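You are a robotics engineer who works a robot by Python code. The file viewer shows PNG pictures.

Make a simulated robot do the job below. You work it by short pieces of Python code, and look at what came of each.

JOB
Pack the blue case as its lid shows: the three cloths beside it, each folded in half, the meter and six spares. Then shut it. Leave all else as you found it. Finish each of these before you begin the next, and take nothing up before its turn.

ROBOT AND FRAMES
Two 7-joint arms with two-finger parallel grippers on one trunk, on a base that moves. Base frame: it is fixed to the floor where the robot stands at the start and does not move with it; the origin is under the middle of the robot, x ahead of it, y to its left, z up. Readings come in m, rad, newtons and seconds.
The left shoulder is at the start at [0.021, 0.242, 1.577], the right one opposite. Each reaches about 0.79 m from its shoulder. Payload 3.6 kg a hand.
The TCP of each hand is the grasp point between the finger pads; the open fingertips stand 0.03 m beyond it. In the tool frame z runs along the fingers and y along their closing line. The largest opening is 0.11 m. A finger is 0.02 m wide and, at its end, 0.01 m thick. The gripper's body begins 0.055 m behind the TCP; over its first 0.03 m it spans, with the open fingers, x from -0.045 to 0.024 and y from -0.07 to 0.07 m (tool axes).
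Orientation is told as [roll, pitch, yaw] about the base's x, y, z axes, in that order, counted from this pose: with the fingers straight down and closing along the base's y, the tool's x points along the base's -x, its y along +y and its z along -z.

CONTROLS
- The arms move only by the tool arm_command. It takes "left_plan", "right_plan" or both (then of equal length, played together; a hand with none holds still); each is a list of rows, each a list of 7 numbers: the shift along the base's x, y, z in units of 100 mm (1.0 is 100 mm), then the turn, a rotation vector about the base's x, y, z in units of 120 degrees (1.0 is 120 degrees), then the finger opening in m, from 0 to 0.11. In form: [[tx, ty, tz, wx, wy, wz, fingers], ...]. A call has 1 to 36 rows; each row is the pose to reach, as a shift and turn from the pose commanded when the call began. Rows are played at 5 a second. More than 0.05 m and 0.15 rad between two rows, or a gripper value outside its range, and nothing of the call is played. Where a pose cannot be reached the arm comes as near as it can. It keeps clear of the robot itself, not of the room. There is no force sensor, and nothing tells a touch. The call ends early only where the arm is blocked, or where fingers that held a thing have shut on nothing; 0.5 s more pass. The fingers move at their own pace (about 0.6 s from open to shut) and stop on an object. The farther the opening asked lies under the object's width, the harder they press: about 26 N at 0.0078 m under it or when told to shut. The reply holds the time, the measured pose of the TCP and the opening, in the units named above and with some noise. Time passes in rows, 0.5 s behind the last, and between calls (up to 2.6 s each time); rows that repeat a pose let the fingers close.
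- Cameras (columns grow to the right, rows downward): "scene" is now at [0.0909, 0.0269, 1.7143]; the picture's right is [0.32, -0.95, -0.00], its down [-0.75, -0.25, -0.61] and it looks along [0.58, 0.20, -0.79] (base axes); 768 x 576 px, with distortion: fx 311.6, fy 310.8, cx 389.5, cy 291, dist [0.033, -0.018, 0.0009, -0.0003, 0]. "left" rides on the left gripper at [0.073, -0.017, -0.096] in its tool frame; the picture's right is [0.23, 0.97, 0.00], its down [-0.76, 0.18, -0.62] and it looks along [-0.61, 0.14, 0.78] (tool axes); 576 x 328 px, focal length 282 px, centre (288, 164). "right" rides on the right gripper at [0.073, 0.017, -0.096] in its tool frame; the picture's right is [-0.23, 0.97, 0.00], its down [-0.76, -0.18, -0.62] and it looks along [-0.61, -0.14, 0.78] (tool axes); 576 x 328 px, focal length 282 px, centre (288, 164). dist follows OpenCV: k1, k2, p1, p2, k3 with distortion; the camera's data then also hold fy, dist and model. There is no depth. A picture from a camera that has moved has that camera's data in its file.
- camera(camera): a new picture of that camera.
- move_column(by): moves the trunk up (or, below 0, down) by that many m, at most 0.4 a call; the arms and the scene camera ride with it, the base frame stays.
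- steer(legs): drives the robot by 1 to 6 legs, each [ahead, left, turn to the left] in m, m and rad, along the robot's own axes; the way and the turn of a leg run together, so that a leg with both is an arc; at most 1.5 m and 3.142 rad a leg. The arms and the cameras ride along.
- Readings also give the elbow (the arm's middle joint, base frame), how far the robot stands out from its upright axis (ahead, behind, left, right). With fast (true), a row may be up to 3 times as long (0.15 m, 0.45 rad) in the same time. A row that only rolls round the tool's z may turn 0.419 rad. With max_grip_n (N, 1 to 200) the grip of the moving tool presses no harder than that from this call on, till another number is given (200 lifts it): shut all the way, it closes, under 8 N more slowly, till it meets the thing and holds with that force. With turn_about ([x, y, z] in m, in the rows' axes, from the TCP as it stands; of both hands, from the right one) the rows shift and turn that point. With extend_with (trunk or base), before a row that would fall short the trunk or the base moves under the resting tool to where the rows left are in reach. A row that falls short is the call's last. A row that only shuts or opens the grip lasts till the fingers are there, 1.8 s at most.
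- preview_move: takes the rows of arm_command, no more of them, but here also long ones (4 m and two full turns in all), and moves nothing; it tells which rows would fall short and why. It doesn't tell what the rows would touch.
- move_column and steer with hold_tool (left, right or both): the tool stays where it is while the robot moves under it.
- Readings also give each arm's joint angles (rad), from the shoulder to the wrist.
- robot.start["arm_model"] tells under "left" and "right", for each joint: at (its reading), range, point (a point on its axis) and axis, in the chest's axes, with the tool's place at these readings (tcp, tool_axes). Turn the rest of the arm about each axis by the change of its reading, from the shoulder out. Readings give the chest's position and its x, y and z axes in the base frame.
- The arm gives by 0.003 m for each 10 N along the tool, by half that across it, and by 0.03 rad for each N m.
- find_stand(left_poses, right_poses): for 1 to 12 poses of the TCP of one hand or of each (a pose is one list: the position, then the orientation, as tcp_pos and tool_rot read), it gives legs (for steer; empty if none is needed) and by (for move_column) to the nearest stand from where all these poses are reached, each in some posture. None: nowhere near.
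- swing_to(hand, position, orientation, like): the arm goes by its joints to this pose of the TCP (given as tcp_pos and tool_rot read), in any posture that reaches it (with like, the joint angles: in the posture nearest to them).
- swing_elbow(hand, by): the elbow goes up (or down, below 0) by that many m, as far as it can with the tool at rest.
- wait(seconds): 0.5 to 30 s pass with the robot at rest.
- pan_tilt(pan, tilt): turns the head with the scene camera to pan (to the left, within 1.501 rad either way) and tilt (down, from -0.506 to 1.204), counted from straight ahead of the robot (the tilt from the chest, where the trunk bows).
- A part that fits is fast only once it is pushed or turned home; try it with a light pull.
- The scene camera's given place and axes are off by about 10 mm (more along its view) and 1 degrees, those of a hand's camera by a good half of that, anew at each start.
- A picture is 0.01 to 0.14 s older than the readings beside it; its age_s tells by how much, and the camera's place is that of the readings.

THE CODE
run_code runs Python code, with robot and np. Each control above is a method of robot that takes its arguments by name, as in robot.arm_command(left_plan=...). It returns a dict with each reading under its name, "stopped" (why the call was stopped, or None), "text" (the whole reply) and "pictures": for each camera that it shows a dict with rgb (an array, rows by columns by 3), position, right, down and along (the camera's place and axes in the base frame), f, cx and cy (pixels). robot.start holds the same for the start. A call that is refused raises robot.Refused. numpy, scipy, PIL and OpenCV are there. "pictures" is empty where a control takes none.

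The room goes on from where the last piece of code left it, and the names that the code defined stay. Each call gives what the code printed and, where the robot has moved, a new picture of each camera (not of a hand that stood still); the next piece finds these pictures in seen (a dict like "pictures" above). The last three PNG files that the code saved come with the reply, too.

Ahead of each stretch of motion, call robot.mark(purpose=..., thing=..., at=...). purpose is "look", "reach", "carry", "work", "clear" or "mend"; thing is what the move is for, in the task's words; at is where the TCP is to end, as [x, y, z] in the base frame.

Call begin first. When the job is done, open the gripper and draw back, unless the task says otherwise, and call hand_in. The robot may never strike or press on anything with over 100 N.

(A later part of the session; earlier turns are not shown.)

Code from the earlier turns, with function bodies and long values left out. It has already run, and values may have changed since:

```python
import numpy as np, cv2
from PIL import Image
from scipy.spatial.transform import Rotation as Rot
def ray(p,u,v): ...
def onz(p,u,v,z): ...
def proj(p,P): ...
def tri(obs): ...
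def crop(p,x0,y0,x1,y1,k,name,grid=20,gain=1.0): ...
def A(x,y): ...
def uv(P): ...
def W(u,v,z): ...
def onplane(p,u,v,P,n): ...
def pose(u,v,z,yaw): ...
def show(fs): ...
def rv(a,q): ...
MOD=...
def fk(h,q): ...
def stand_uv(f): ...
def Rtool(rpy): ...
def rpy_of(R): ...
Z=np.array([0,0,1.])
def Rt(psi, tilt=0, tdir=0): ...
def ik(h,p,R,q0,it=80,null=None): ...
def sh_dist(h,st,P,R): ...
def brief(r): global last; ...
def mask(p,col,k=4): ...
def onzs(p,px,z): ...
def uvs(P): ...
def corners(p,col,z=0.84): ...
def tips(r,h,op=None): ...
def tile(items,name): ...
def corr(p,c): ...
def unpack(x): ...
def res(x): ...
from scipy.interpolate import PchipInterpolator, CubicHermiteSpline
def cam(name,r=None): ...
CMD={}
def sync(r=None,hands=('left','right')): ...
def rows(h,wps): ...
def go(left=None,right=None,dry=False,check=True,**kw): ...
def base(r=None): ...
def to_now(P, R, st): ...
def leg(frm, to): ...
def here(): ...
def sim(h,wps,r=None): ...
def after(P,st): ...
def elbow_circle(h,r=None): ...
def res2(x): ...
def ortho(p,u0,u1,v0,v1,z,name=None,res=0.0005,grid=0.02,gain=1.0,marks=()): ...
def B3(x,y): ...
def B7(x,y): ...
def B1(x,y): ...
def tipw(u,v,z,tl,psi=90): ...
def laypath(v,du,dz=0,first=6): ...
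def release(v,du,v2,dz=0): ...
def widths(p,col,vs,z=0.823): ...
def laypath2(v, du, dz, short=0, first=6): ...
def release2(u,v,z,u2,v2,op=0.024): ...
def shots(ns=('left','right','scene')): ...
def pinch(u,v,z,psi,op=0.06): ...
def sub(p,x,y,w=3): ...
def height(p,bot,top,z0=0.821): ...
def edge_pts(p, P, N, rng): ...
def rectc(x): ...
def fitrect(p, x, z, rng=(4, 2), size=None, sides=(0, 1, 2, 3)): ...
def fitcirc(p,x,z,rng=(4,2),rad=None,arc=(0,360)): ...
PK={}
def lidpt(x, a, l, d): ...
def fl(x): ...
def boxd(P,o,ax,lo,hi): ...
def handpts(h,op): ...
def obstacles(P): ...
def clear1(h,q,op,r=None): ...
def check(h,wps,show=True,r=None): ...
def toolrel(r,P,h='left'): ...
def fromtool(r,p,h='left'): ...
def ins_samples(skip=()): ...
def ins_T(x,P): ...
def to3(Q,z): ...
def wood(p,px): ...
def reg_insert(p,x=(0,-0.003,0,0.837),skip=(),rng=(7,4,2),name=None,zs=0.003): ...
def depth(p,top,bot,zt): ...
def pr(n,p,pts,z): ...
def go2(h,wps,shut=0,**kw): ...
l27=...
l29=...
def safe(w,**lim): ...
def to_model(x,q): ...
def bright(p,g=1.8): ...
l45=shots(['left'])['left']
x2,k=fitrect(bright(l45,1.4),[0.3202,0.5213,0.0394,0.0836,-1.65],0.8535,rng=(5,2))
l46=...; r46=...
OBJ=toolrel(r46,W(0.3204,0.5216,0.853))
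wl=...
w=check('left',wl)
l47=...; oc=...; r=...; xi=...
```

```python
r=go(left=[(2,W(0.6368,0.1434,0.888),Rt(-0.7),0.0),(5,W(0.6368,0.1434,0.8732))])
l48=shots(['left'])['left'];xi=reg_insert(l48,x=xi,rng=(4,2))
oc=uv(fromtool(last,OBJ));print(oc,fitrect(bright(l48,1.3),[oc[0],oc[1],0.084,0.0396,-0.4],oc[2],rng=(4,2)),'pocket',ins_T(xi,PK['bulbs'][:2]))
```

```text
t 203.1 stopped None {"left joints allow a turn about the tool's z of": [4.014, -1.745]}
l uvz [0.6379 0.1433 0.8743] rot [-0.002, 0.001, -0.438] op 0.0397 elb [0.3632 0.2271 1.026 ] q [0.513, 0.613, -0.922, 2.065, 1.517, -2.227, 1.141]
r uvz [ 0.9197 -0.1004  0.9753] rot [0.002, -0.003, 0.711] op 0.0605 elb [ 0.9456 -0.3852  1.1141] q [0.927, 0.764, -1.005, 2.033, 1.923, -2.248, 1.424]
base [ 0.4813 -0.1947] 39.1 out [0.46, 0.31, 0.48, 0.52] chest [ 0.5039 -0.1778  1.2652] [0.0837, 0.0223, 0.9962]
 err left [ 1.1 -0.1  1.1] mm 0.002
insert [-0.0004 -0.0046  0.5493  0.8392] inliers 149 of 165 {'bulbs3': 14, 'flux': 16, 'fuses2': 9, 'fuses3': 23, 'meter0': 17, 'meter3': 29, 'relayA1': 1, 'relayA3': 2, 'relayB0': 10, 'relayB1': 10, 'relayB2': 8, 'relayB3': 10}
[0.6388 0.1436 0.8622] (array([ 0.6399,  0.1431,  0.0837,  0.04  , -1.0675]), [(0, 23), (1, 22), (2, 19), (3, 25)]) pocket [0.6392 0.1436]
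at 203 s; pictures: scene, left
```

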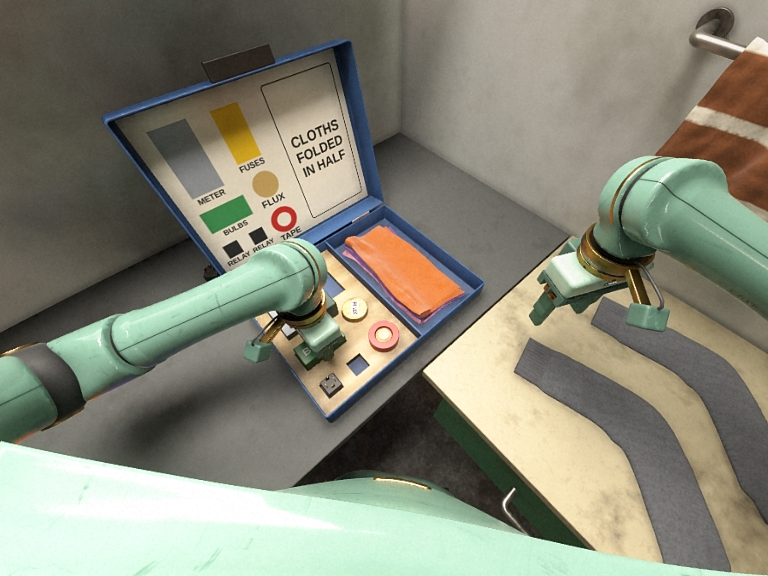

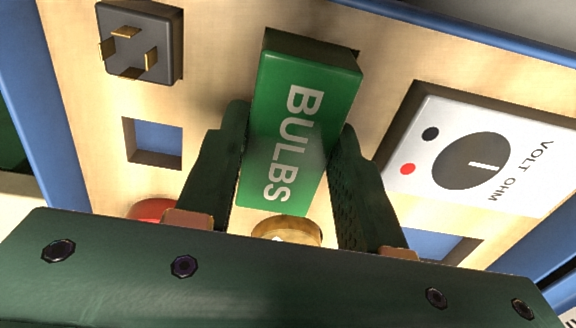

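```python
x_r2,k=fitrect(bright(l29),[0.5693,0.4393,0.0265,0.0265,-33],0.843,rng=(4,2));print(x_r2,k,fitrect(bright(l27),[0.5693,0.4393,0.0265,0.0265,-33],0.843,rng=(4,2)))
Image.fromarray(np.hstack([ortho(p,0.54,0.69,0.37,0.55,0.842,res=0.00025,grid=0.01,gain=2.0) for p in(l27,l29)])).save('a.png')
crop(l27,0,0,120,200,6,'b.png',grid=10,gain=2.2)
def tipT(u,v,z,psi,tl,td):
    R=Rt(psi,tl,td);return W(u,v,z)-0.03*R[:,2],R
CMD['left'][2]=0.0397
w1=[(1,W(0.6372,0.1434,0.874),None,0.0397),(1,None,None,0.048),(1,None,None,0.048),(4,W(0.6372,0.1434,0.922),None,0.049)]
for tl in(18,22,26):
    G,RG=tipT(0.5715,0.438,0.8365,-33,tl,-33)
    wl=w1+[(8,W(0.48,0.30,0.935),Rt(-15,8,-15),0.045),(6,W(0.49,0.44,0.925),Rt(-30,tl,-30),0.045),(4,G-0.04*RG[:,2],RG,0.045),(5,G,RG,0.042)]
    print(tl);check('left',wl)
```

```text
[  0.5687   0.4398   0.0277   0.0272 -32.7534] [(0, 25), (1, 25), (2, 14), (3, 25)] (array([  0.5691,   0.4396,   0.0277,   0.027 , -32.9081]), [(0, 25), (1, 25), (2, 18), (3, 25)])
18
left {'sill': (0.092, 'elbow', 16), 'wall': (0.049, 'body', 24), 'lid': (0.009, 'body', 30), 'case': (0.038, 'fing', 10), 'table': (0.013, 'fing', 30)} 
  ikerr 0.0002 margins [0.77 1.02 1.61 0.21 0.9  0.51 1.67] end elbow [0.3104 0.2738 1.086 ] [ 0.54  0.87 -0.42  1.23  1.75 -1.68 -0.8 ]
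22
left {'sill': (0.091, 'elbow', 16), 'wall': (0.043, 'body', 25), 'lid': (0.015, 'body', 30), 'case': (0.038, 'fing', 10), 'table': (0.013, 'fing', 30)} 
  ikerr 0.0002 margins [0.74 1.02 1.61 0.21 0.83 0.51 1.67] end elbow [0.3077 0.2738 1.087 ] [ 0.53  0.88 -0.41  1.19  1.82 -1.65 -0.87]
26
left {'sill': (0.091, 'elbow', 16), 'wall': (0.036, 'wrist', 25), 'lid': (0.021, 'body', 30), 'case': (0.038, 'fing', 10), 'table': (0.012, 'fing', 30)} 
  ikerr 0.0002 margins [0.71 1.02 1.61 0.21 0.76 0.51 1.67] end elbow [0.3062 0.274  1.0876] [ 0.53  0.88 -0.4   1.14  1.89 -1.63 -0.95]
at 203 s; pictures: a.png, b.png
```

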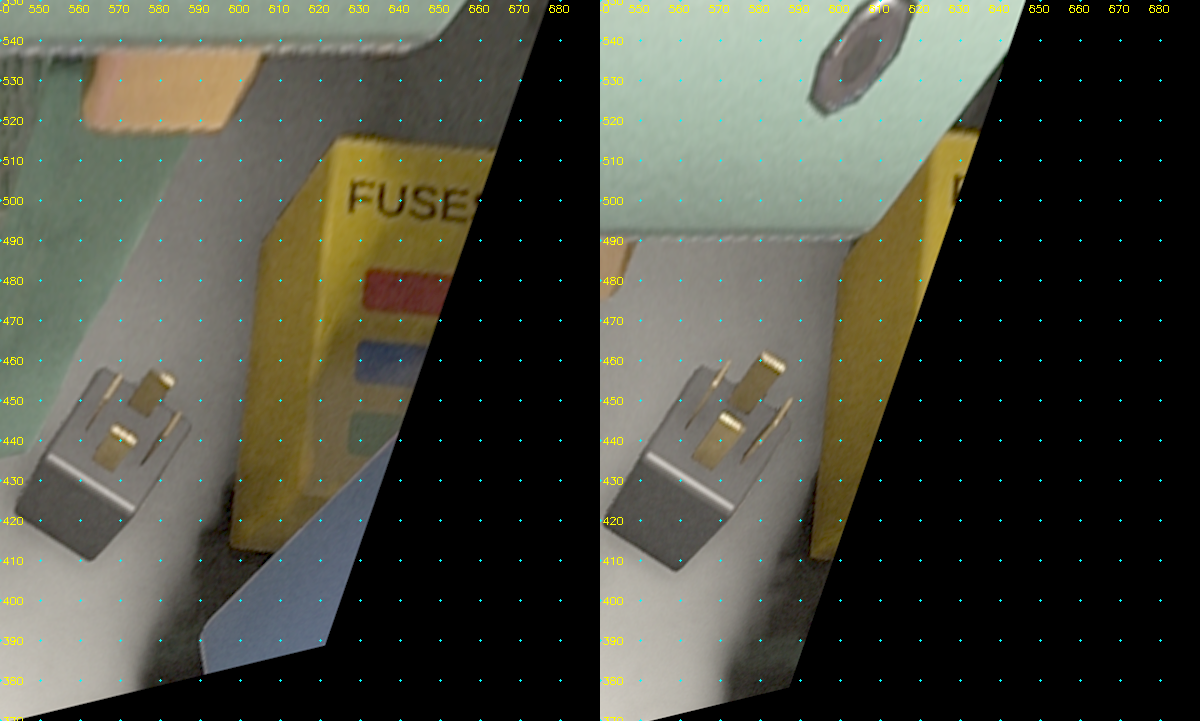

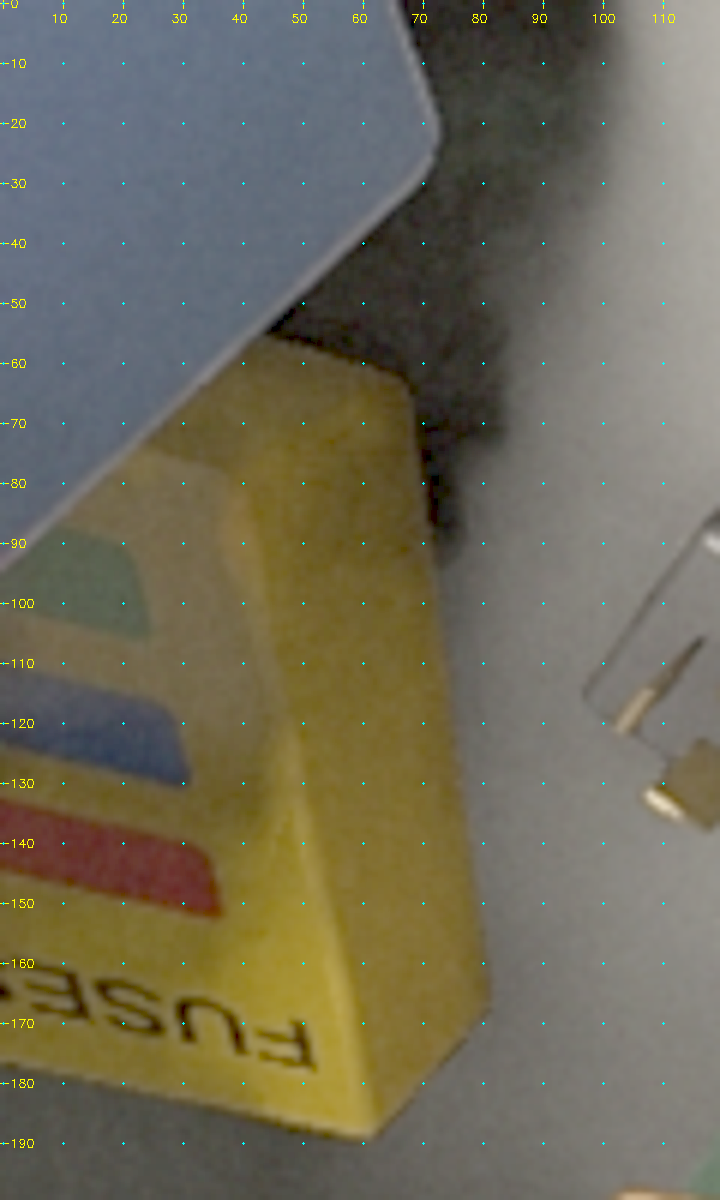

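```python
robot.mark(purpose="clear",thing="bulbs box",at=list(W(0.6372,0.1434,0.922)))
r=go2('left',w1,shut=1)
G,RG=tipT(0.5712,0.4383,0.8365,-32.8,22,-32.8)
wl=[(8,W(0.48,0.30,0.935),Rt(-15,8,-15),0.045),(6,W(0.495,0.435,0.925),Rt(-30,20,-30),0.045),(5,G-0.038*RG[:,2],RG,0.045)]
if safe(check('left',wl)):
    robot.mark(purpose="reach",thing="second relay",at=list(G))
    r=go(left=wl)
    if r:
        l49=shots(['left'])['left']
        print(fitrect(bright(l49),x_r2,0.843,rng=(5,2)))
        ortho(l49,0.53,0.69,0.37,0.55,0.843,'a.png',res=0.00018,grid=0.01,gain=2.0)
```

```text
t 205.0 stopped None {"left joints allow a turn about the tool's z of": [4.538, -1.571]}
l uvz [0.6377 0.1431 0.9223] rot [-0.003, 0.0, -0.438] op 0.0477 elb [0.3765 0.2539 1.0531] q [0.656, 0.663, -0.972, 2.166, 1.74, -2.335, 1.33]
r uvz [ 0.9198 -0.1004  0.9752] rot [0.002, -0.003, 0.711] op 0.0605 elb [ 0.9456 -0.3852  1.1141] q [0.927, 0.764, -1.005, 2.033, 1.923, -2.248, 1.424]
base [ 0.4813 -0.1947] 39.1 out [0.46, 0.31, 0.49, 0.52] chest [ 0.504  -0.1777  1.2652] [0.0838, 0.0223, 0.9962]
 err [ 0.5 -0.3  0.3]
left {'sill': (0.065, 'elbow', 9), 'wall': (0.044, 'body', 19), 'lid': (0.024, 'body', 19), 'case': (0.035, 'fing', 3), 'table': (0.048, 'fing', 19)} 
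  ikerr 0.0002 margins [0.89 1.   1.64 0.22 0.88 0.56 1.74] end elbow [0.2929 0.2804 1.1027] [ 0.53  0.95 -0.38  1.25  1.9  -1.73 -0.81]
t 209.1 stopped None {"left joints allow a turn about the tool's z of": [2.269, -3.84]}
l uvz [0.5503 0.452  0.8997] rot [-0.003, -0.379, -0.998] op 0.0445 elb [0.2948 0.2793 1.0991] q [0.527, 0.934, -0.351, 1.26, 1.888, -1.752, -0.794]
r uvz [ 0.9197 -0.1003  0.9753] rot [0.002, -0.003, 0.711] op 0.0605 elb [ 0.9458 -0.3855  1.113 ] q [0.929, 0.764, -1.005, 2.035, 1.925, -2.25, 1.428]
base [ 0.4813 -0.1947] 39.1 out [0.52, 0.31, 0.59, 0.52] chest [ 0.5043 -0.1776  1.2648] [0.0842, 0.0225, 0.9962]
 err left [ 0.5 -0.1  0.2] mm 0.006
(array([  0.5702,   0.4388,   0.0272,   0.0278, -32.4666]), [(0, 23), (1, 16), (2, 16), (3, 25)])
at 209 s; pictures: scene, left, a.png
```

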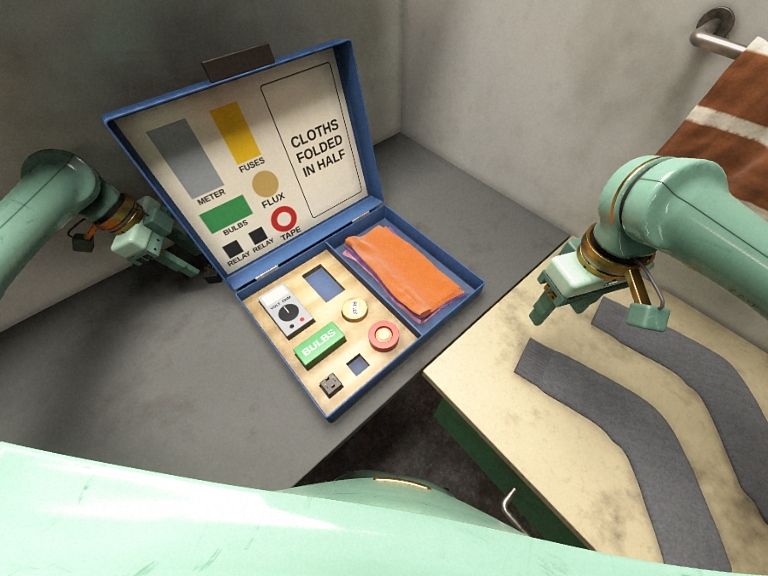

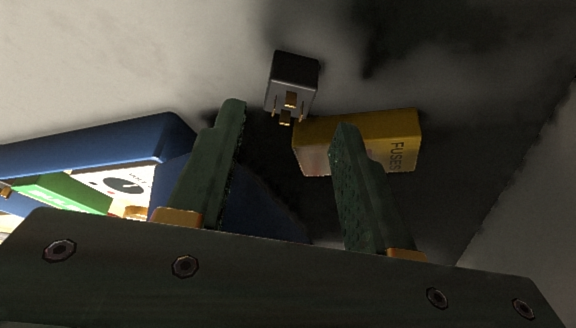

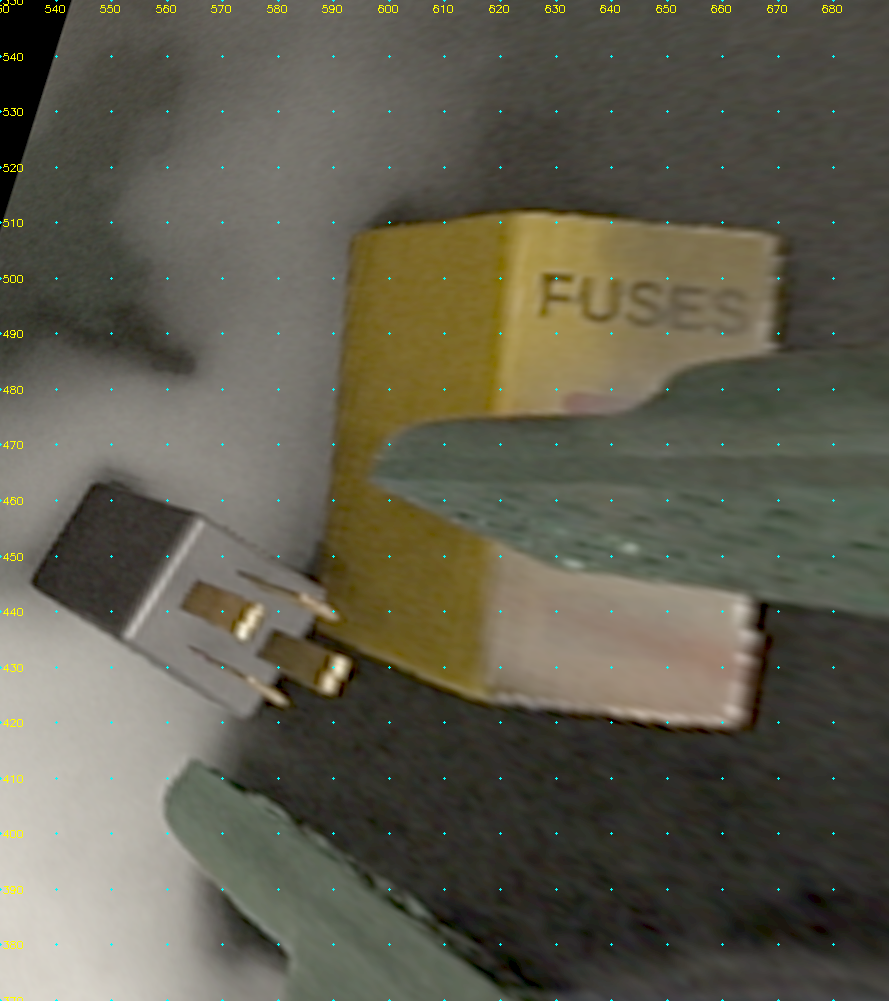

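```python
brief(last)
G,RG=tipT(0.5711,0.4383,0.8372,-32.6,22,-32.6)
wl=[(5,G,RG,0.042)]
if safe(check('left',wl)):
    r=go(left=wl)
    l50=shots(['left'])['left'];x2,k=fitrect(bright(l50),[0.5702,0.4388,0.0272,0.0275,-32.5],0.843,rng=(5,2));print(x2,k)
    if np.linalg.norm(np.array(r['left_tcp_pos'])-G)<0.002 and np.linalg.norm(x2[:2]-[0.5702,0.4388])<0.003 and sum(n for _,n in k)>35:
        r=go(left=[(1,None,None,0.0),(1,None,None,0.0)],max_grip_n=12)
        l51=shots(['left'])['left'];r51=last
        for z in(0.843,0.845): print(z,fitrect(bright(l51),x2+np.array([-.84,.54,0,0,0])*(z-0.843)*1.2,z,rng=(3,2)))
        ortho(l51,0.52,0.61,0.40,0.48,0.844,'a.png',res=0.00008,grid=0.005,gain=2.2)
```

```text
t 209.1 stopped None {"left joints allow a turn about the tool's z of": [2.269, -3.84]}
l uvz [0.5503 0.452  0.8997] rot [-0.003, -0.379, -0.998] op 0.0445 elb [0.2948 0.2793 1.0991] q [0.527, 0.934, -0.351, 1.26, 1.888, -1.752, -0.794]
r uvz [ 0.9197 -0.1003  0.9753] rot [0.002, -0.003, 0.711] op 0.0605 elb [ 0.9458 -0.3855  1.113 ] q [0.929, 0.764, -1.005, 2.035, 1.925, -2.25, 1.428]
base [ 0.4813 -0.1947] 39.1 out [0.52, 0.31, 0.59, 0.52] chest [ 0.5043 -0.1776  1.2648] [0.0842, 0.0225, 0.9962]
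left {'sill': (0.196, 'elbow', 1), 'wall': (0.045, 'body', 1), 'lid': (0.015, 'body', 5), 'case': (0.065, 'fing', 5), 'table': (0.013, 'fing', 5)} 
  ikerr 0.0002 margins [1.67 1.26 2.21 1.16 0.99 1.13 2.14] end elbow [0.3085 0.2712 1.0824] [ 0.52  0.86 -0.36  1.19  1.8  -1.68 -0.86]
t 210.4 stopped None {"left joints allow a turn about the tool's z of": [2.094, -3.84]}
l uvz [0.5627 0.4448 0.8652] rot [-0.003, -0.38, -0.996] op 0.0416 elb [0.31   0.2721 1.0831] q [0.525, 0.859, -0.368, 1.19, 1.805, -1.688, -0.855]
r uvz [ 0.9197 -0.1003  0.9752] rot [0.002, -0.003, 0.711] op 0.0605 elb [ 0.9458 -0.3855  1.113 ] q [0.929, 0.764, -1.005, 2.035, 1.925, -2.25, 1.426]
base [ 0.4813 -0.1947] 39.1 out [0.52, 0.31, 0.58, 0.52] chest [ 0.5044 -0.1776  1.2648] [0.0842, 0.0225, 0.9962]
 err left [1.  0.5 0.2] mm 0.006
[  0.57     0.4392   0.0273   0.0278 -32.6597] [(0, 23), (1, 17), (2, 24), (3, 25)]
t 211.7 stopped None {"left joints allow a turn about the tool's z of": [2.094, -3.84]}
l uvz [0.5626 0.4443 0.8653] rot [-0.003, -0.38, -0.996] op 0.0275 elb [0.31   0.2721 1.0831] q [0.525, 0.859, -0.368, 1.19, 1.805, -1.688, -0.855]
r uvz [ 0.9196 -0.1005  0.9753] rot [0.002, -0.005, 0.711] op 0.0605 elb [ 0.9458 -0.3855  1.113 ] q [0.929, 0.764, -1.005, 2.035, 1.925, -2.25, 1.426]
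base [ 0.4813 -0.1947] 39.1 out [0.52, 0.31, 0.58, 0.52] chest [ 0.5042 -0.178   1.2648] [0.084, 0.0222, 0.9962]
 err left [ 0.9 -0.   0.3] mm 0.006
0.843 (array([  0.5708,   0.4396,   0.0273,   0.0274, -31.5373]), [(0, 18), (1, 19), (2, 18), (3, 21)])
0.845 (array([  0.5683,   0.4408,   0.0267,   0.0269, -32.2047]), [(0, 17), (1, 17), (2, 18), (3, 20)])
at 212 s; pictures: scene, left, a.png
```

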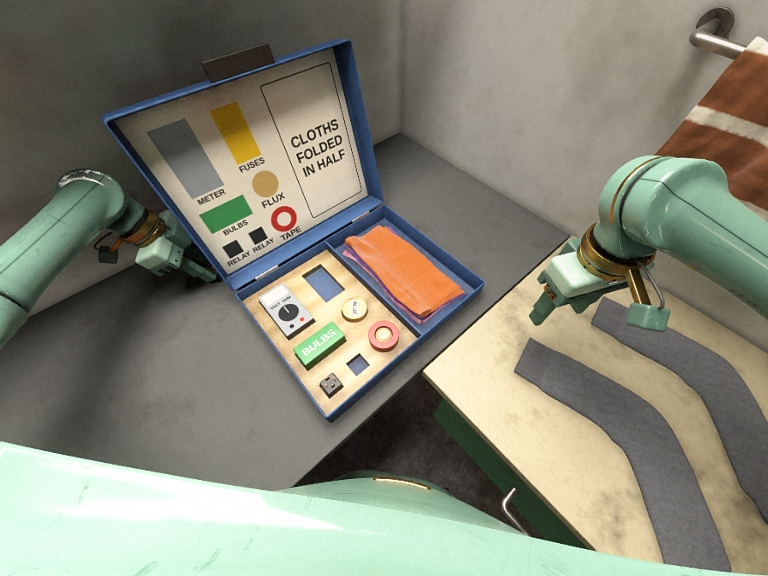

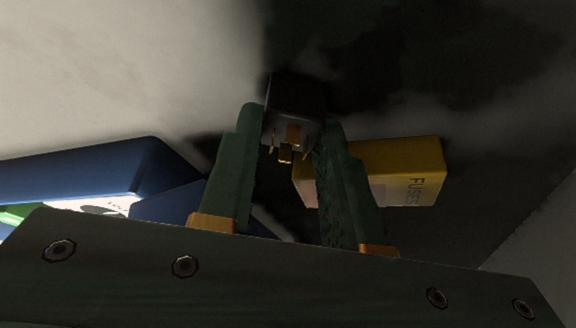

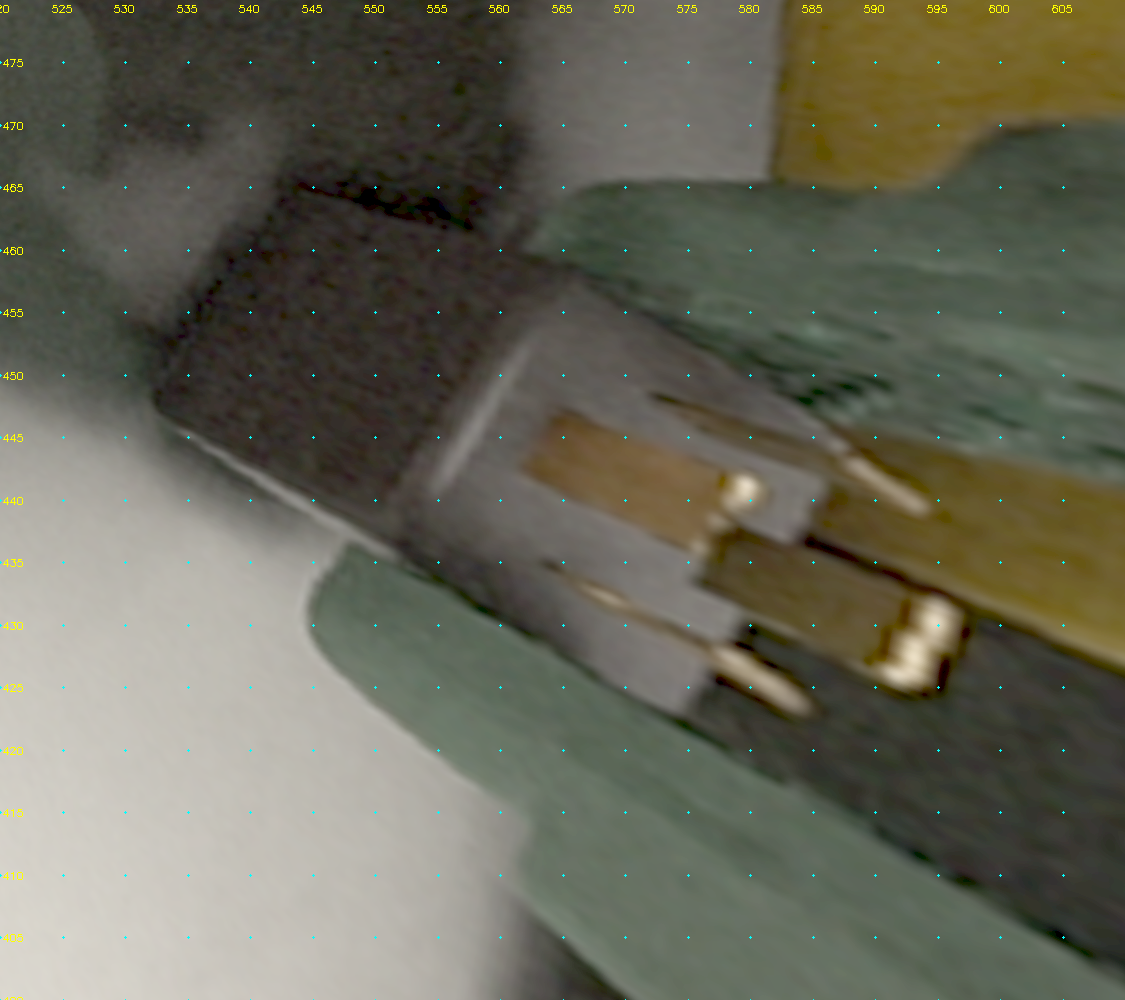

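```python
def cam_rel(p,P): return np.stack([p['right'],p['down'],p['along']])@(np.array(P)-p['position'])
def cam_abs(p,c): return p['position']+np.stack([p['right'],p['down'],p['along']],1)@c
OBJ=toolrel(r51,W(0.570,0.440,0.8437));OC=cam_rel(l51,W(0.570,0.440,0.8437))
RP=rv(Z,np.radians(31.9))@RG
def at_obj(u,v,z,R): return W(u,v,z)-R@OBJ,R
wl=[(4,G-0.045*RG[:,2],RG,0.0),(4,*at_obj(0.495,0.42,0.90,RG)),(5,*at_obj(0.52,0.27,0.912,rv(Z,np.radians(12))@RG)),(7,*at_obj(0.655,0.09,0.908,RP)),(4,*at_obj(0.6682,0.0737,0.869,RP))]
w=check('left',wl)
if safe(w):
    robot.mark(purpose="carry",thing="second relay",at=list(at_obj(0.6682,0.0737,0.852,RP)[0]))
    r=go(left=wl)
    if r:
        l52=shots(['left'])['left'];xi=reg_insert(l52,x=(-0.0003,-0.0048,0.5,0.839),name='a.png')
        oc=uv(cam_abs(l52,OC));print(oc,fitrect(bright(l52,1.5),[oc[0],oc[1],0.027,0.0272,-0.5],oc[2],rng=(3,2)),'pocket',ins_T(xi,PK['relayB'][:2]))
        crop(l52,240,45,350,175,8,'b.png',grid=10,gain=1.8)
```

```text
left {'sill': (0.13, 'elbow', 12), 'wall': (0.042, 'body', 4), 'lid': (0.017, 'body', 1), 'case': (0.023, 'fing', 24), 'table': (0.021, 'fing', 1)} 
  ikerr 0.0002 margins [0.75 0.93 1.71 0.07 0.84 0.81 1.93] end elbow [0.3256 0.1683 0.9895] [ 0.24  0.53 -0.86  2.29  0.97 -1.91  0.97]
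t 217.0 stopped None {"left joints allow a turn about the tool's z of": [5.061, -1.92]}
l uvz [0.6607 0.0735 0.8907] rot [-0.001, -0.384, -0.436] op 0.0275 elb [0.326  0.1619 0.9859] q [0.22, 0.513, -0.834, 2.292, 0.97, -1.929, 0.956]
r uvz [ 0.9197 -0.1004  0.9753] rot [0.002, -0.003, 0.711] op 0.0605 elb [ 0.9458 -0.3855  1.113 ] q [0.929, 0.764, -1.005, 2.035, 1.925, -2.25, 1.428]
base [ 0.4813 -0.1947] 39.1 out [0.46, 0.31, 0.45, 0.52] chest [ 0.5042 -0.1777  1.2647] [0.0841, 0.0224, 0.9962]
 err left [1.1 0.1 0.1] mm 0.001
insert [-0.0004 -0.003   0.86    0.8388] inliers 125 of 144 {'bulbs0': 25, 'flux': 7, 'fuses0': 16, 'fuses1': 29, 'fuses3': 24, 'relayA0': 1, 'relayA2': 2, 'relayB0': 6, 'relayB2': 5, 'relayB3': 10}
[0.669  0.0734 0.8689] (array([0.6688, 0.0732, 0.0273, 0.0272, 0.1933]), [(0, 16), (1, 17), (2, 22), (3, 25)]) pocket [0.6694 0.0753]
at 217 s; pictures: scene, left, a.png, b.png
```

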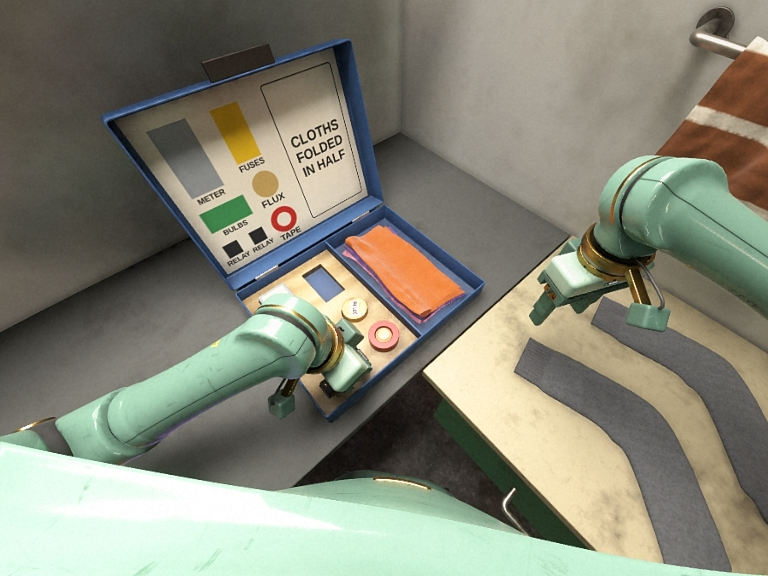

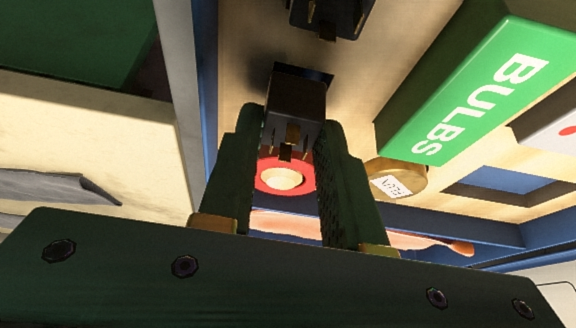

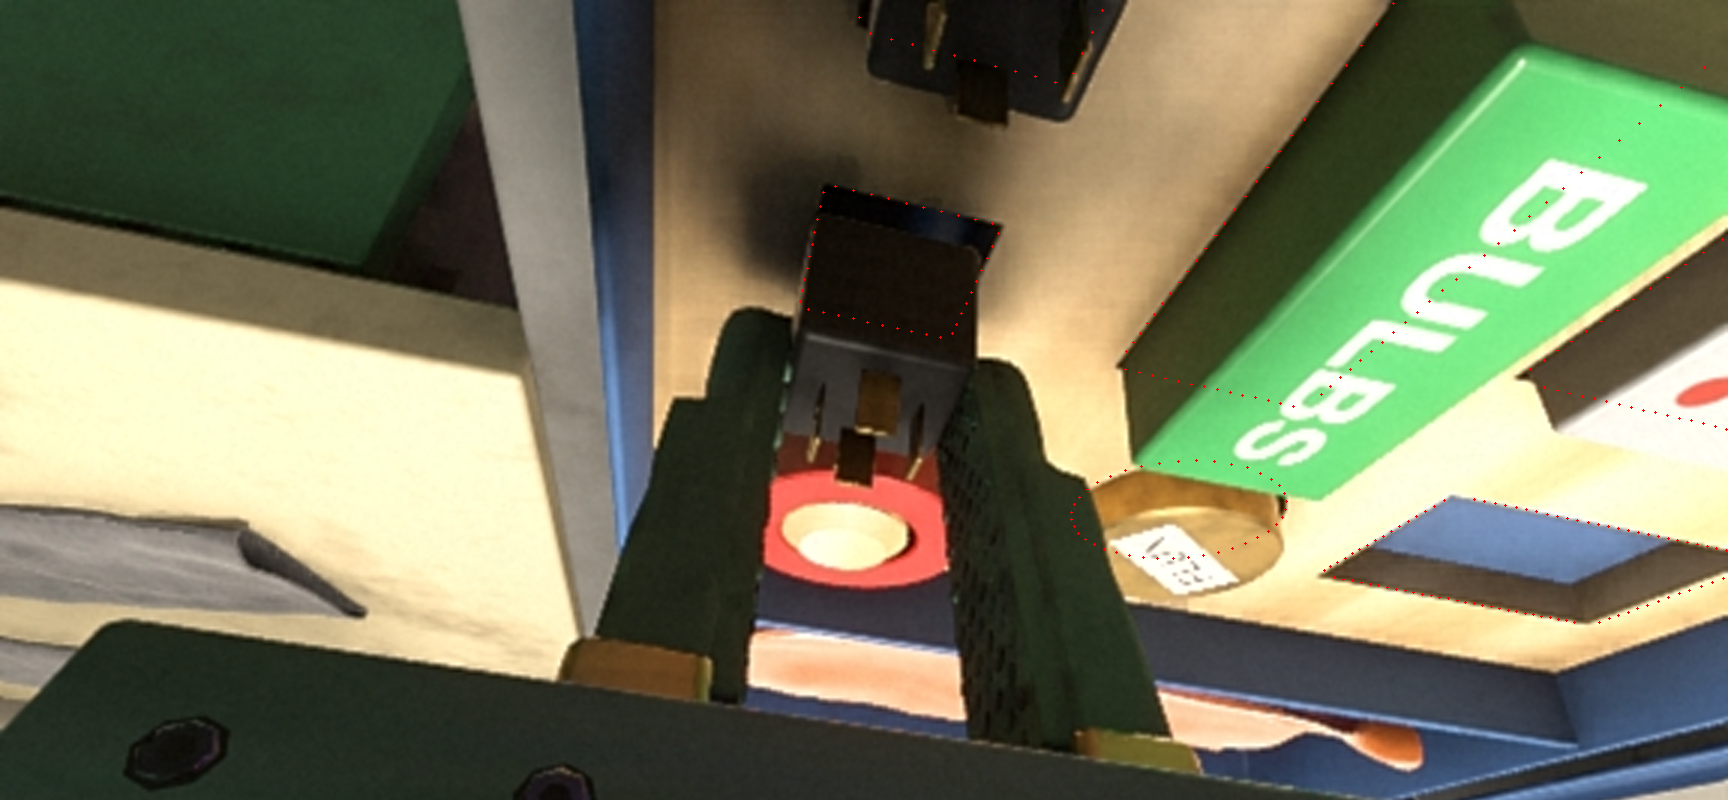

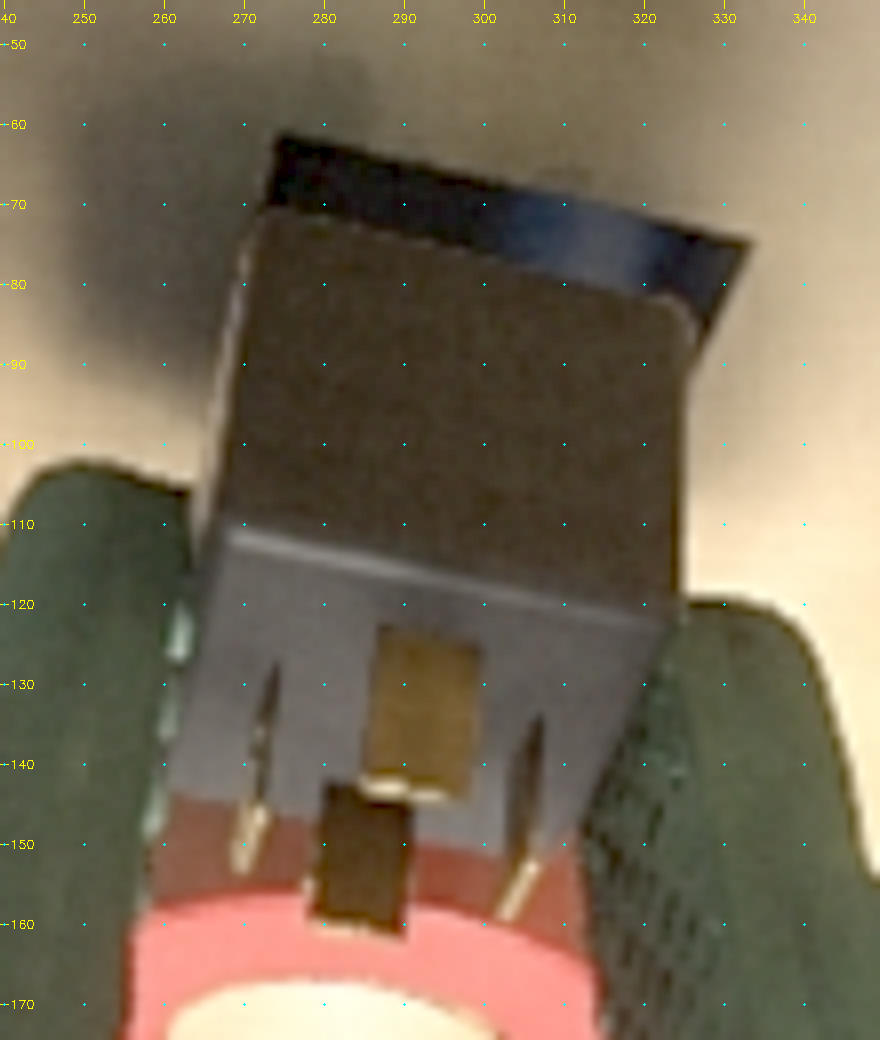

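```python
pr('pocket edge',l52,[(274,61),(333.5,74.7)],xi[3]);pr('relay bottom',l52,[(271.5,69.5),(327,83)],0.8437)
RP=rv(Z,np.radians(0.2))@RP
r=go(left=[(2,*at_obj(0.6686,0.0757,0.868,RP),0.0),(3,*at_obj(0.6686,0.0757,0.8605,RP))])
ez=uv(r['left_tcp_pos'])[2]-uv(CMD['left'][0])[2]
if ez<0.0013:
    r=go(left=[(3,*at_obj(0.6686,0.0757,0.8515,RP),0.0)])
l53=shots(['left'])['left'];xi=reg_insert(l53,x=xi,rng=(4,2))
oc=uv(cam_abs(l53,OC));print(oc,fitrect(bright(l53,1.5),[oc[0],oc[1],0.027,0.0272,-0.2],oc[2],rng=(3,2)),'pocket',ins_T(xi,PK['relayB'][:2]))
crop(l53,240,45,350,175,8,'b.png',grid=10,gain=1.8)
```

```text
pocket edge [[0.6544, 0.06], [0.6543, 0.0902]]
relay bottom [[0.6555, 0.0596], [0.656, 0.0875]]
t 218.3 stopped None {"left joints allow a turn about the tool's z of": [5.061, -1.92]}
l uvz [0.6607 0.0755 0.882 ] rot [0.0, -0.384, -0.436] op 0.0275 elb [0.3224 0.1623 0.9859] q [0.213, 0.52, -0.838, 2.269, 0.942, -1.883, 0.927]
r uvz [ 0.9197 -0.1004  0.9753] rot [0.002, -0.003, 0.711] op 0.0605 elb [ 0.9458 -0.3855  1.113 ] q [0.929, 0.764, -1.005, 2.035, 1.925, -2.25, 1.428]
base [ 0.4812 -0.1948] 39.1 out [0.46, 0.31, 0.45, 0.52] chest [ 0.5042 -0.1777  1.2647] [0.0841, 0.0224, 0.9962]
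 err left [ 0.8  0.2 -0.1] mm 0.002
t 219.0 stopped None {"left joints allow a turn about the tool's z of": [5.061, -1.92]}
l uvz [0.6609 0.0756 0.8739] rot [-0.001, -0.384, -0.436] op 0.0275 elb [0.3197 0.1611 0.986 ] q [0.204, 0.524, -0.845, 2.246, 0.913, -1.841, 0.902]
r uvz [ 0.9196 -0.1004  0.9754] rot [0.002, -0.003, 0.711] op 0.0605 elb [ 0.9458 -0.3855  1.113 ] q [0.929, 0.764, -1.005, 2.035, 1.925, -2.25, 1.428]
base [ 0.4812 -0.1948] 39.1 out [0.46, 0.31, 0.46, 0.52] chest [ 0.5041 -0.1778  1.2648] [0.084, 0.0224, 0.9962]
 err left [1.  0.3 0.8] mm 0.003
insert [-0.0011 -0.0032  0.9554  0.8393] inliers 114 of 128 {'bulbs0': 28, 'flux': 3, 'fuses0': 16, 'fuses1': 29, 'fuses3': 22, 'meter1': 1, 'relayA0': 3, 'relayB0': 2, 'relayB3': 10}
[0.6693 0.0753 0.8521] (array([0.6687, 0.075 , 0.0266, 0.0271, 0.4466]), [(0, 20), (1, 20), (2, 21), (3, 25)]) pocket [0.6689 0.0751]
at 219 s; pictures: scene, left, b.png
```

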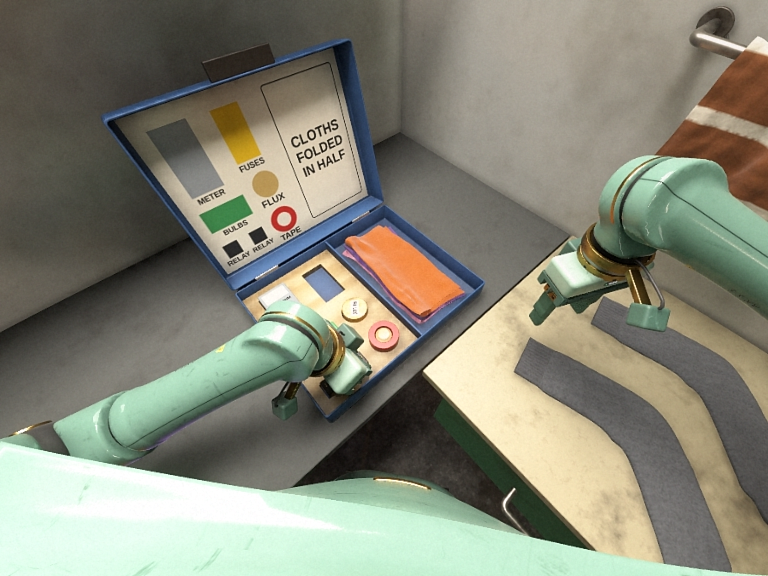

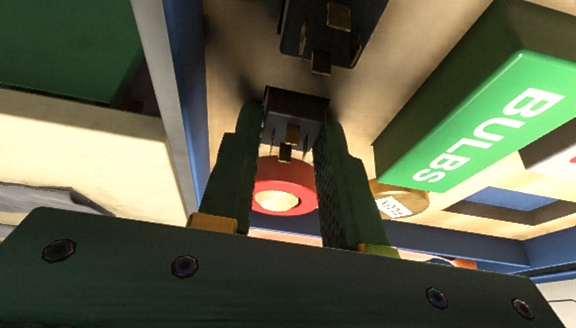

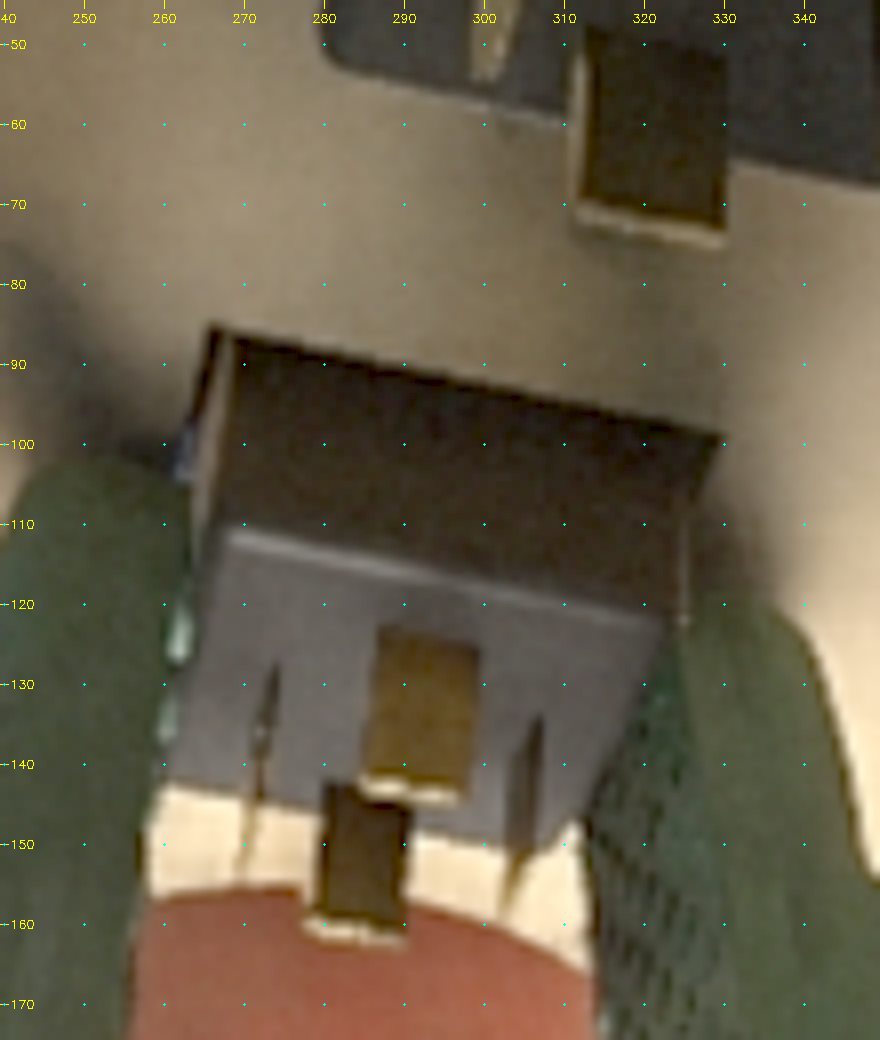

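```python
crop(l49,130,90,230,170,10,'a.png',grid=10,gain=2)
print('lid corner',uv(tri([(l49,167,111.5),(l27,72.5,22),(l51,153,136)])[0]))
for z in(0.843,0.846): print(z,fitrect(bright(l49),[0.644-(z-.843)*1.5,0.4655,0.047,0.089,-5],z,rng=(4,2)),fitrect(bright(l27),[0.641-(z-.843),0.469-(z-.843)*.85,0.046,0.088,-5],z,rng=(4,2),sides=(2,3)))
def handpts(h,op):
    def box(x0,x1,y0,y1,z0,z1,n=4,m=3):
        return [(x,y,z) for x in np.linspace(x0,x1,n) for y in np.linspace(y0,y1,n+1) for z in np.linspace(z0,z1,m)]
    sy=-0.017 if h=='left' else 0.017
    body=box(-0.045,0.024,-0.07,0.07,-0.105,-0.055,6,5)
    camb=box(0.058,0.098,sy-0.018,sy+0.018,-0.125,-0.085,3)
    fing=[]
    for sg in(-1,1): fing+=box(-.01,.01,sg*op/2,sg*(op/2+.01),0.01,0.03,2)+box(-.011,.011,sg*op/2,sg*(op/2+.016),-0.04,0.01,2,11)+box(-.013,.013,sg*op/2,sg*(op/2+.023),-0.058,-0.04,2,5)
    return np.array(body),np.array(camb),np.array(fing)
def Rpar(psi,tl,td): return Rt(psi,tl,td)
def rowsP(h,start,wps):
    # waypoints (n,[tip u,v,z,psi,tilt,tdir,opening]); interpolated in these terms
    p0,R0_,o0=CMD[h];T=np.cumsum([0]+[w[0] for w in wps]).astype(float);Y=np.array([start]+[w[1] for w in wps],float)
    D=PchipInterpolator(T,Y).derivative()(T) if len(T)>2 else np.zeros_like(Y)
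    D[0]=0.4*(Y[1]-Y[0])/(T[1]-T[0]);D[-1]=0.2*(Y[-1]-Y[-2])/(T[-1]-T[-2])
    y=CubicHermiteSpline(T,Y,D)(np.arange(1,T[-1]+1));out=[];pp,Rp,wp=p0,R0_,np.zeros(3)
    for a in y:
        P,R=tipT(*a[:6]);w=Rot.from_matrix(R@R0_.T).as_rotvec()
        if np.linalg.norm(w-wp)>2: w=w*(1-2*np.pi/np.linalg.norm(w))
        st,sr=np.linalg.norm(P-pp),Rot.from_matrix(R@Rp.T).magnitude();assert st<=0.05 and sr<=0.15,(len(out),st,sr)
        out.append([*((P-p0)*10),*(w/np.radians(120)),float(np.clip(a[6],0,0.11))]);pp,Rp,wp=P,R,w
    return out,[pp,Rp,out[-1][6]]
def checkY(h,y,q=None,cmd=None,op=None):
    r=last;c=np.array(r['chest position']);Rc=np.array(r['chest axes']).T;q=np.array(r[h+'_joint angles']) if q is None else q;cmd=cmd or CMD[h];worst={};Q=[];E=0
    for i,w in enumerate(y):
        P=cmd[0]+np.array(w[:3])/10;R=Rot.from_rotvec(np.array(w[3:6])*np.radians(120)).as_matrix()@cmd[1]
        q,e=ik(h,Rc.T@(P-c),Rc.T@R,q);Q.append(q);E=max(E,e)
        for k,(d,n) in clear1(h,q,op or w[6]).items():
            if k not in worst or d<worst[k][0]: worst[k]=(d,n,i+1)
    Q=np.array(Q);print(worst,'\n  ikerr',round(E,4),'margins',np.round(np.minimum(Q-MOD[h]['rg'][:,0],MOD[h]['rg'][:,1]-Q).min(0),2),'end q',np.round(q,2),'elbow',uv(c+Rc@fk(h,q)[2][3]))
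    return worst,q
def tip_now(h='left'): return uv(CMD[h][0]+0.03*CMD[h][1][:,2])
sv=list(CMD['left']);t0=tip_now();print(t0)
for tl in(50,55):
    CMD['left']=list(sv);d=np.array([np.cos(np.radians(-5))*np.sin(np.radians(tl)),np.sin(np.radians(-5))*np.sin(np.radians(tl)),-np.cos(np.radians(tl))]);g=np.array([0.634,0.4685,0.842])
    y,end=rowsP('left',[*t0,-0.5,22,-0.5,0.036],[(4,[t0[0]-0.012,t0[1],0.895,0,22,0,0.04]),(12,[0.56,0.25,0.915,70,25,0,0.07]),(12,[0.50,0.42,0.91,150,42,-3,0.097]),(7,[*(g-0.06*d),175,tl,-5,0.097])])
    w,q=checkY('left',y);CMD['left']=end
    y,end=rowsP('left',[*(g-0.06*d),175,tl,-5,0.097],[(6,[*g,175,tl,-5,0.097])]);w,q=checkY('left',y,q);CMD['left']=end
    y,end=rowsP('left',[*g,175,tl,-5,0.087],[(5,[0.59,0.472,0.862,175,tl,-5,.087]),(4,[0.52,0.45,0.885,175,tl,-5,.087]),(7,[0.54,0.27,0.905,179,tl,-1,.087]),(6,[0.70,0.259,0.90,179,tl,-1,.087]),(5,[0.721,0.259,0.848,179,tl,-1,.087])]);w,q=checkY('left',y,q)
CMD['left']=sv
```

```text
lid corner [0.5562 0.3769 0.8589]
0.843 (array([ 0.643 ,  0.4657,  0.0492,  0.0889, -5.1176]), [(0, 25), (1, 7), (2, 25), (3, 13)]) (array([ 0.6409,  0.4687,  0.046 ,  0.088 , -5.5792]), [(2, 23), (3, 24)])
0.846 (array([ 0.6379,  0.4664,  0.0474,  0.0866, -4.9833]), [(0, 25), (1, 12), (2, 25), (3, 14)]) (array([ 0.6383,  0.4651,  0.046 ,  0.088 , -5.631 ]), [(2, 22), (3, 25)])
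[0.6712 0.0752 0.8452]
{'sill': (0.193, 'wrist', 21), 'wall': (0.034, 'body', 35), 'lid': (0.008, 'fing', 34), 'case': (0.008, 'fing', 1), 'table': (0.031, 'fing', 1)} 
  ikerr 0.0001 margins [0.82 0.92 1.73 0.03 0.88 0.77 0.73] end q [ 0.27  0.79  0.06  1.21  1.97 -1.38  2.27] elbow [0.2776 0.2374 1.0539]
{'sill': (0.245, 'upper', 1), 'wall': (0.035, 'body', 1), 'lid': (-0.001, 'fing', 6), 'case': (0.061, 'fing', 5), 'table': (0.014, 'fing', 6)} 
  ikerr 0.0002 margins [1.43 1.07 2.52 1.01 0.91 1.49 0.74] end q [ 0.4   0.67 -0.02  1.05  1.86 -1.32  2.19] elbow [0.3246 0.2369 1.0393]
{'sill': (0.243, 'wrist', 12), 'wall': (0.035, 'body', 4), 'lid': (0.004, 'fing', 1), 'case': (0.009, 'body', 27), 'table': (0.017, 'fing', 1)} 
  ikerr 0.0002 margins [0.58 0.74 2.15 0.33 0.78 1.47 0.02] end q [ 0.02  0.34 -0.06  1.85  1.16 -1.19  2.81] elbow [0.3093 0.1065 0.967 ]
{'sill': (0.192, 'wrist', 22), 'wall': (0.034, 'body', 35), 'lid': (0.009, 'fing', 34), 'case': (0.008, 'fing', 1), 'table': (0.031, 'fing', 1)} 
  ikerr 0.0001 margins [0.83 0.92 1.73 0.03 0.82 0.77 0.84] end q [ 0.26  0.75  0.12  1.15  2.04 -1.4   2.16] elbow [0.2812 0.2306 1.0457]
{'sill': (0.251, 'upper', 1), 'wall': (0.034, 'body', 1), 'lid': (0.004, 'fing', 6), 'case': (0.061, 'fing', 5), 'table': (0.014, 'fing', 6)} 
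  ikerr 0.0001 margins [1.42 1.04 2.46 0.96 0.83 1.47 0.85] end q [ 0.4   0.64  0.04  0.99  1.94 -1.33  2.08] elbow [0.3283 0.2321 1.0342]
{'sill': (0.253, 'upper', 4), 'wall': (0.034, 'body', 5), 'lid': (0.009, 'fing', 1), 'case': (0.006, 'body', 27), 'table': (0.016, 'fing', 1)} 
  ikerr 0.0002 margins [0.58 0.79 2.12 0.37 0.71 1.44 0.13] end q [-0.01  0.38 -0.09  1.82  1.22 -1.02  2.7 ] elbow [0.294  0.1108 0.9717]
at 219 s; pictures: a.png
```

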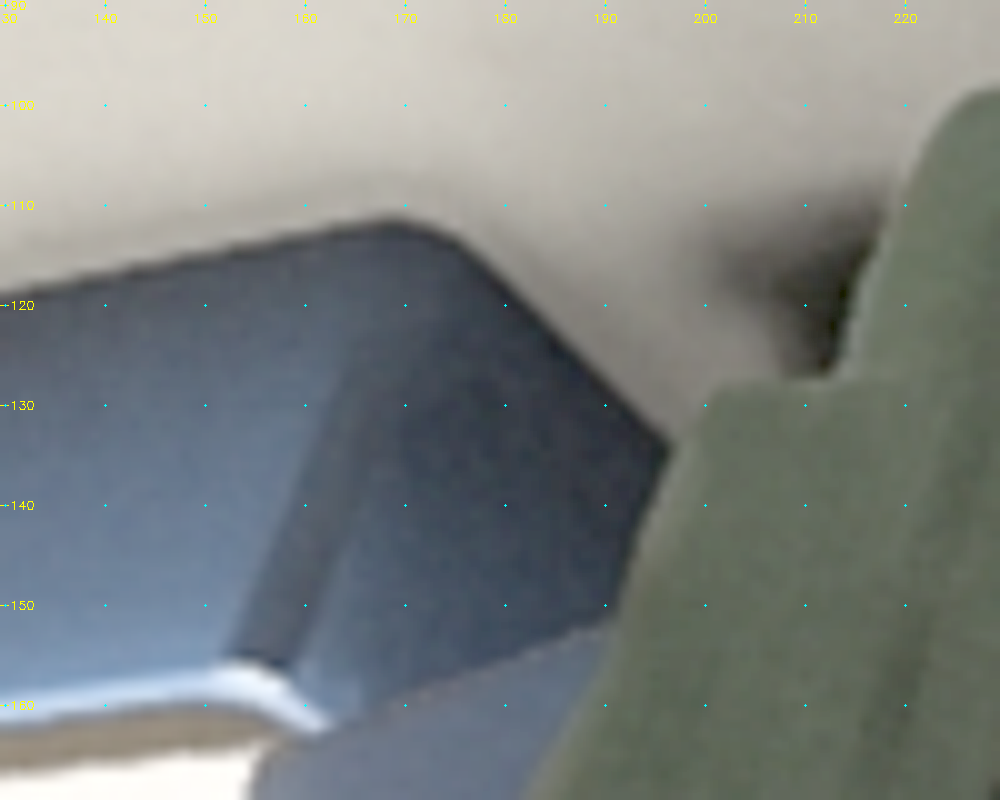

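```python
def play(h,y,end,**kw):
    t=robot.preview_move(**{h+'_plan':y})['text']
    if 'every row is in reach' not in t: print('PREVIEW',t);return None
    r=robot.arm_command(**{h+'_plan':y},**kw);CMD[h]=end;brief(r)
    print(' err',np.round(1000*(uv(r[h+'_tcp_pos'])-uv(end[0])),1),round(Rot.from_matrix(Rtool(r[h+'_tool_rot'])@end[1].T).magnitude(),3));return r
CMD['left'][2]=0.0275
robot.mark(purpose="clear",thing="second relay",at=list(CMD['left'][0]+0.05*Z))
P_=CMD['left'][0].copy()
r=go(left=[(1,None,None,0.036),(1,None,None,0.036),(4,P_+0.05*Z,None,0.038)])
l54=shots(['left'])['left']
TL=55;dF=np.array([np.cos(np.radians(-5))*np.sin(np.radians(TL)),np.sin(np.radians(-5))*np.sin(np.radians(TL)),-np.cos(np.radians(TL))]);gF=np.array([0.634,0.4675,0.842])
t0=tip_now()
y,end=rowsP('left',[*t0,-0.5,22,-0.5,0.038],[(12,[0.585,0.25,0.92,68,20,0,0.07]),(13,[0.505,0.42,0.91,152,42,-3,0.097]),(7,[*(gF-0.07*dF),175,TL,-5,0.097])])
w,q=checkY('left',y)
if safe(w):
    robot.mark(purpose="reach",thing="fuse box",at=list(tipT(*gF,175,TL,-5)[0]))
    r=play('left',y,end)
    if r:
        l55=shots(['left'])['left']
        ortho(l55,0.54,0.70,0.37,0.55,0.845,'a.png',res=0.00018,grid=0.01,gain=2.0)
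```

```text
t 220.9 stopped None {"left joints allow a turn about the tool's z of": [5.061, -1.92]}
l uvz [0.6598 0.0754 0.9232] rot [-0.002, -0.382, -0.437] op 0.0365 elb [0.3383 0.1685 0.9871] q [0.267, 0.501, -0.805, 2.368, 1.115, -2.098, 1.068]
r uvz [ 0.9196 -0.1004  0.9752] rot [0.002, -0.003, 0.711] op 0.0605 elb [ 0.9458 -0.3855  1.113 ] q [0.929, 0.764, -1.005, 2.035, 1.925, -2.25, 1.428]
base [ 0.4812 -0.1948] 39.1 out [0.46, 0.31, 0.45, 0.52] chest [ 0.5043 -0.1778  1.2647] [0.0841, 0.0224, 0.9962]
 err left [-0.1  0.1  0.1] mm 0.005
{'sill': (0.182, 'wrist', 18), 'wall': (0.034, 'body', 32), 'lid': (0.002, 'fing', 18), 'case': (0.035, 'fing', 1), 'table': (0.054, 'fing', 32)} 
  ikerr 0.0002 margins [0.95 0.92 1.79 0.11 0.88 0.77 0.79] end q [ 0.25  0.69  0.25  1.17  1.98 -1.51  2.22] elbow [0.2876 0.2217 1.0352]
NOT SAFE
at 221 s; pictures: scene, left
```

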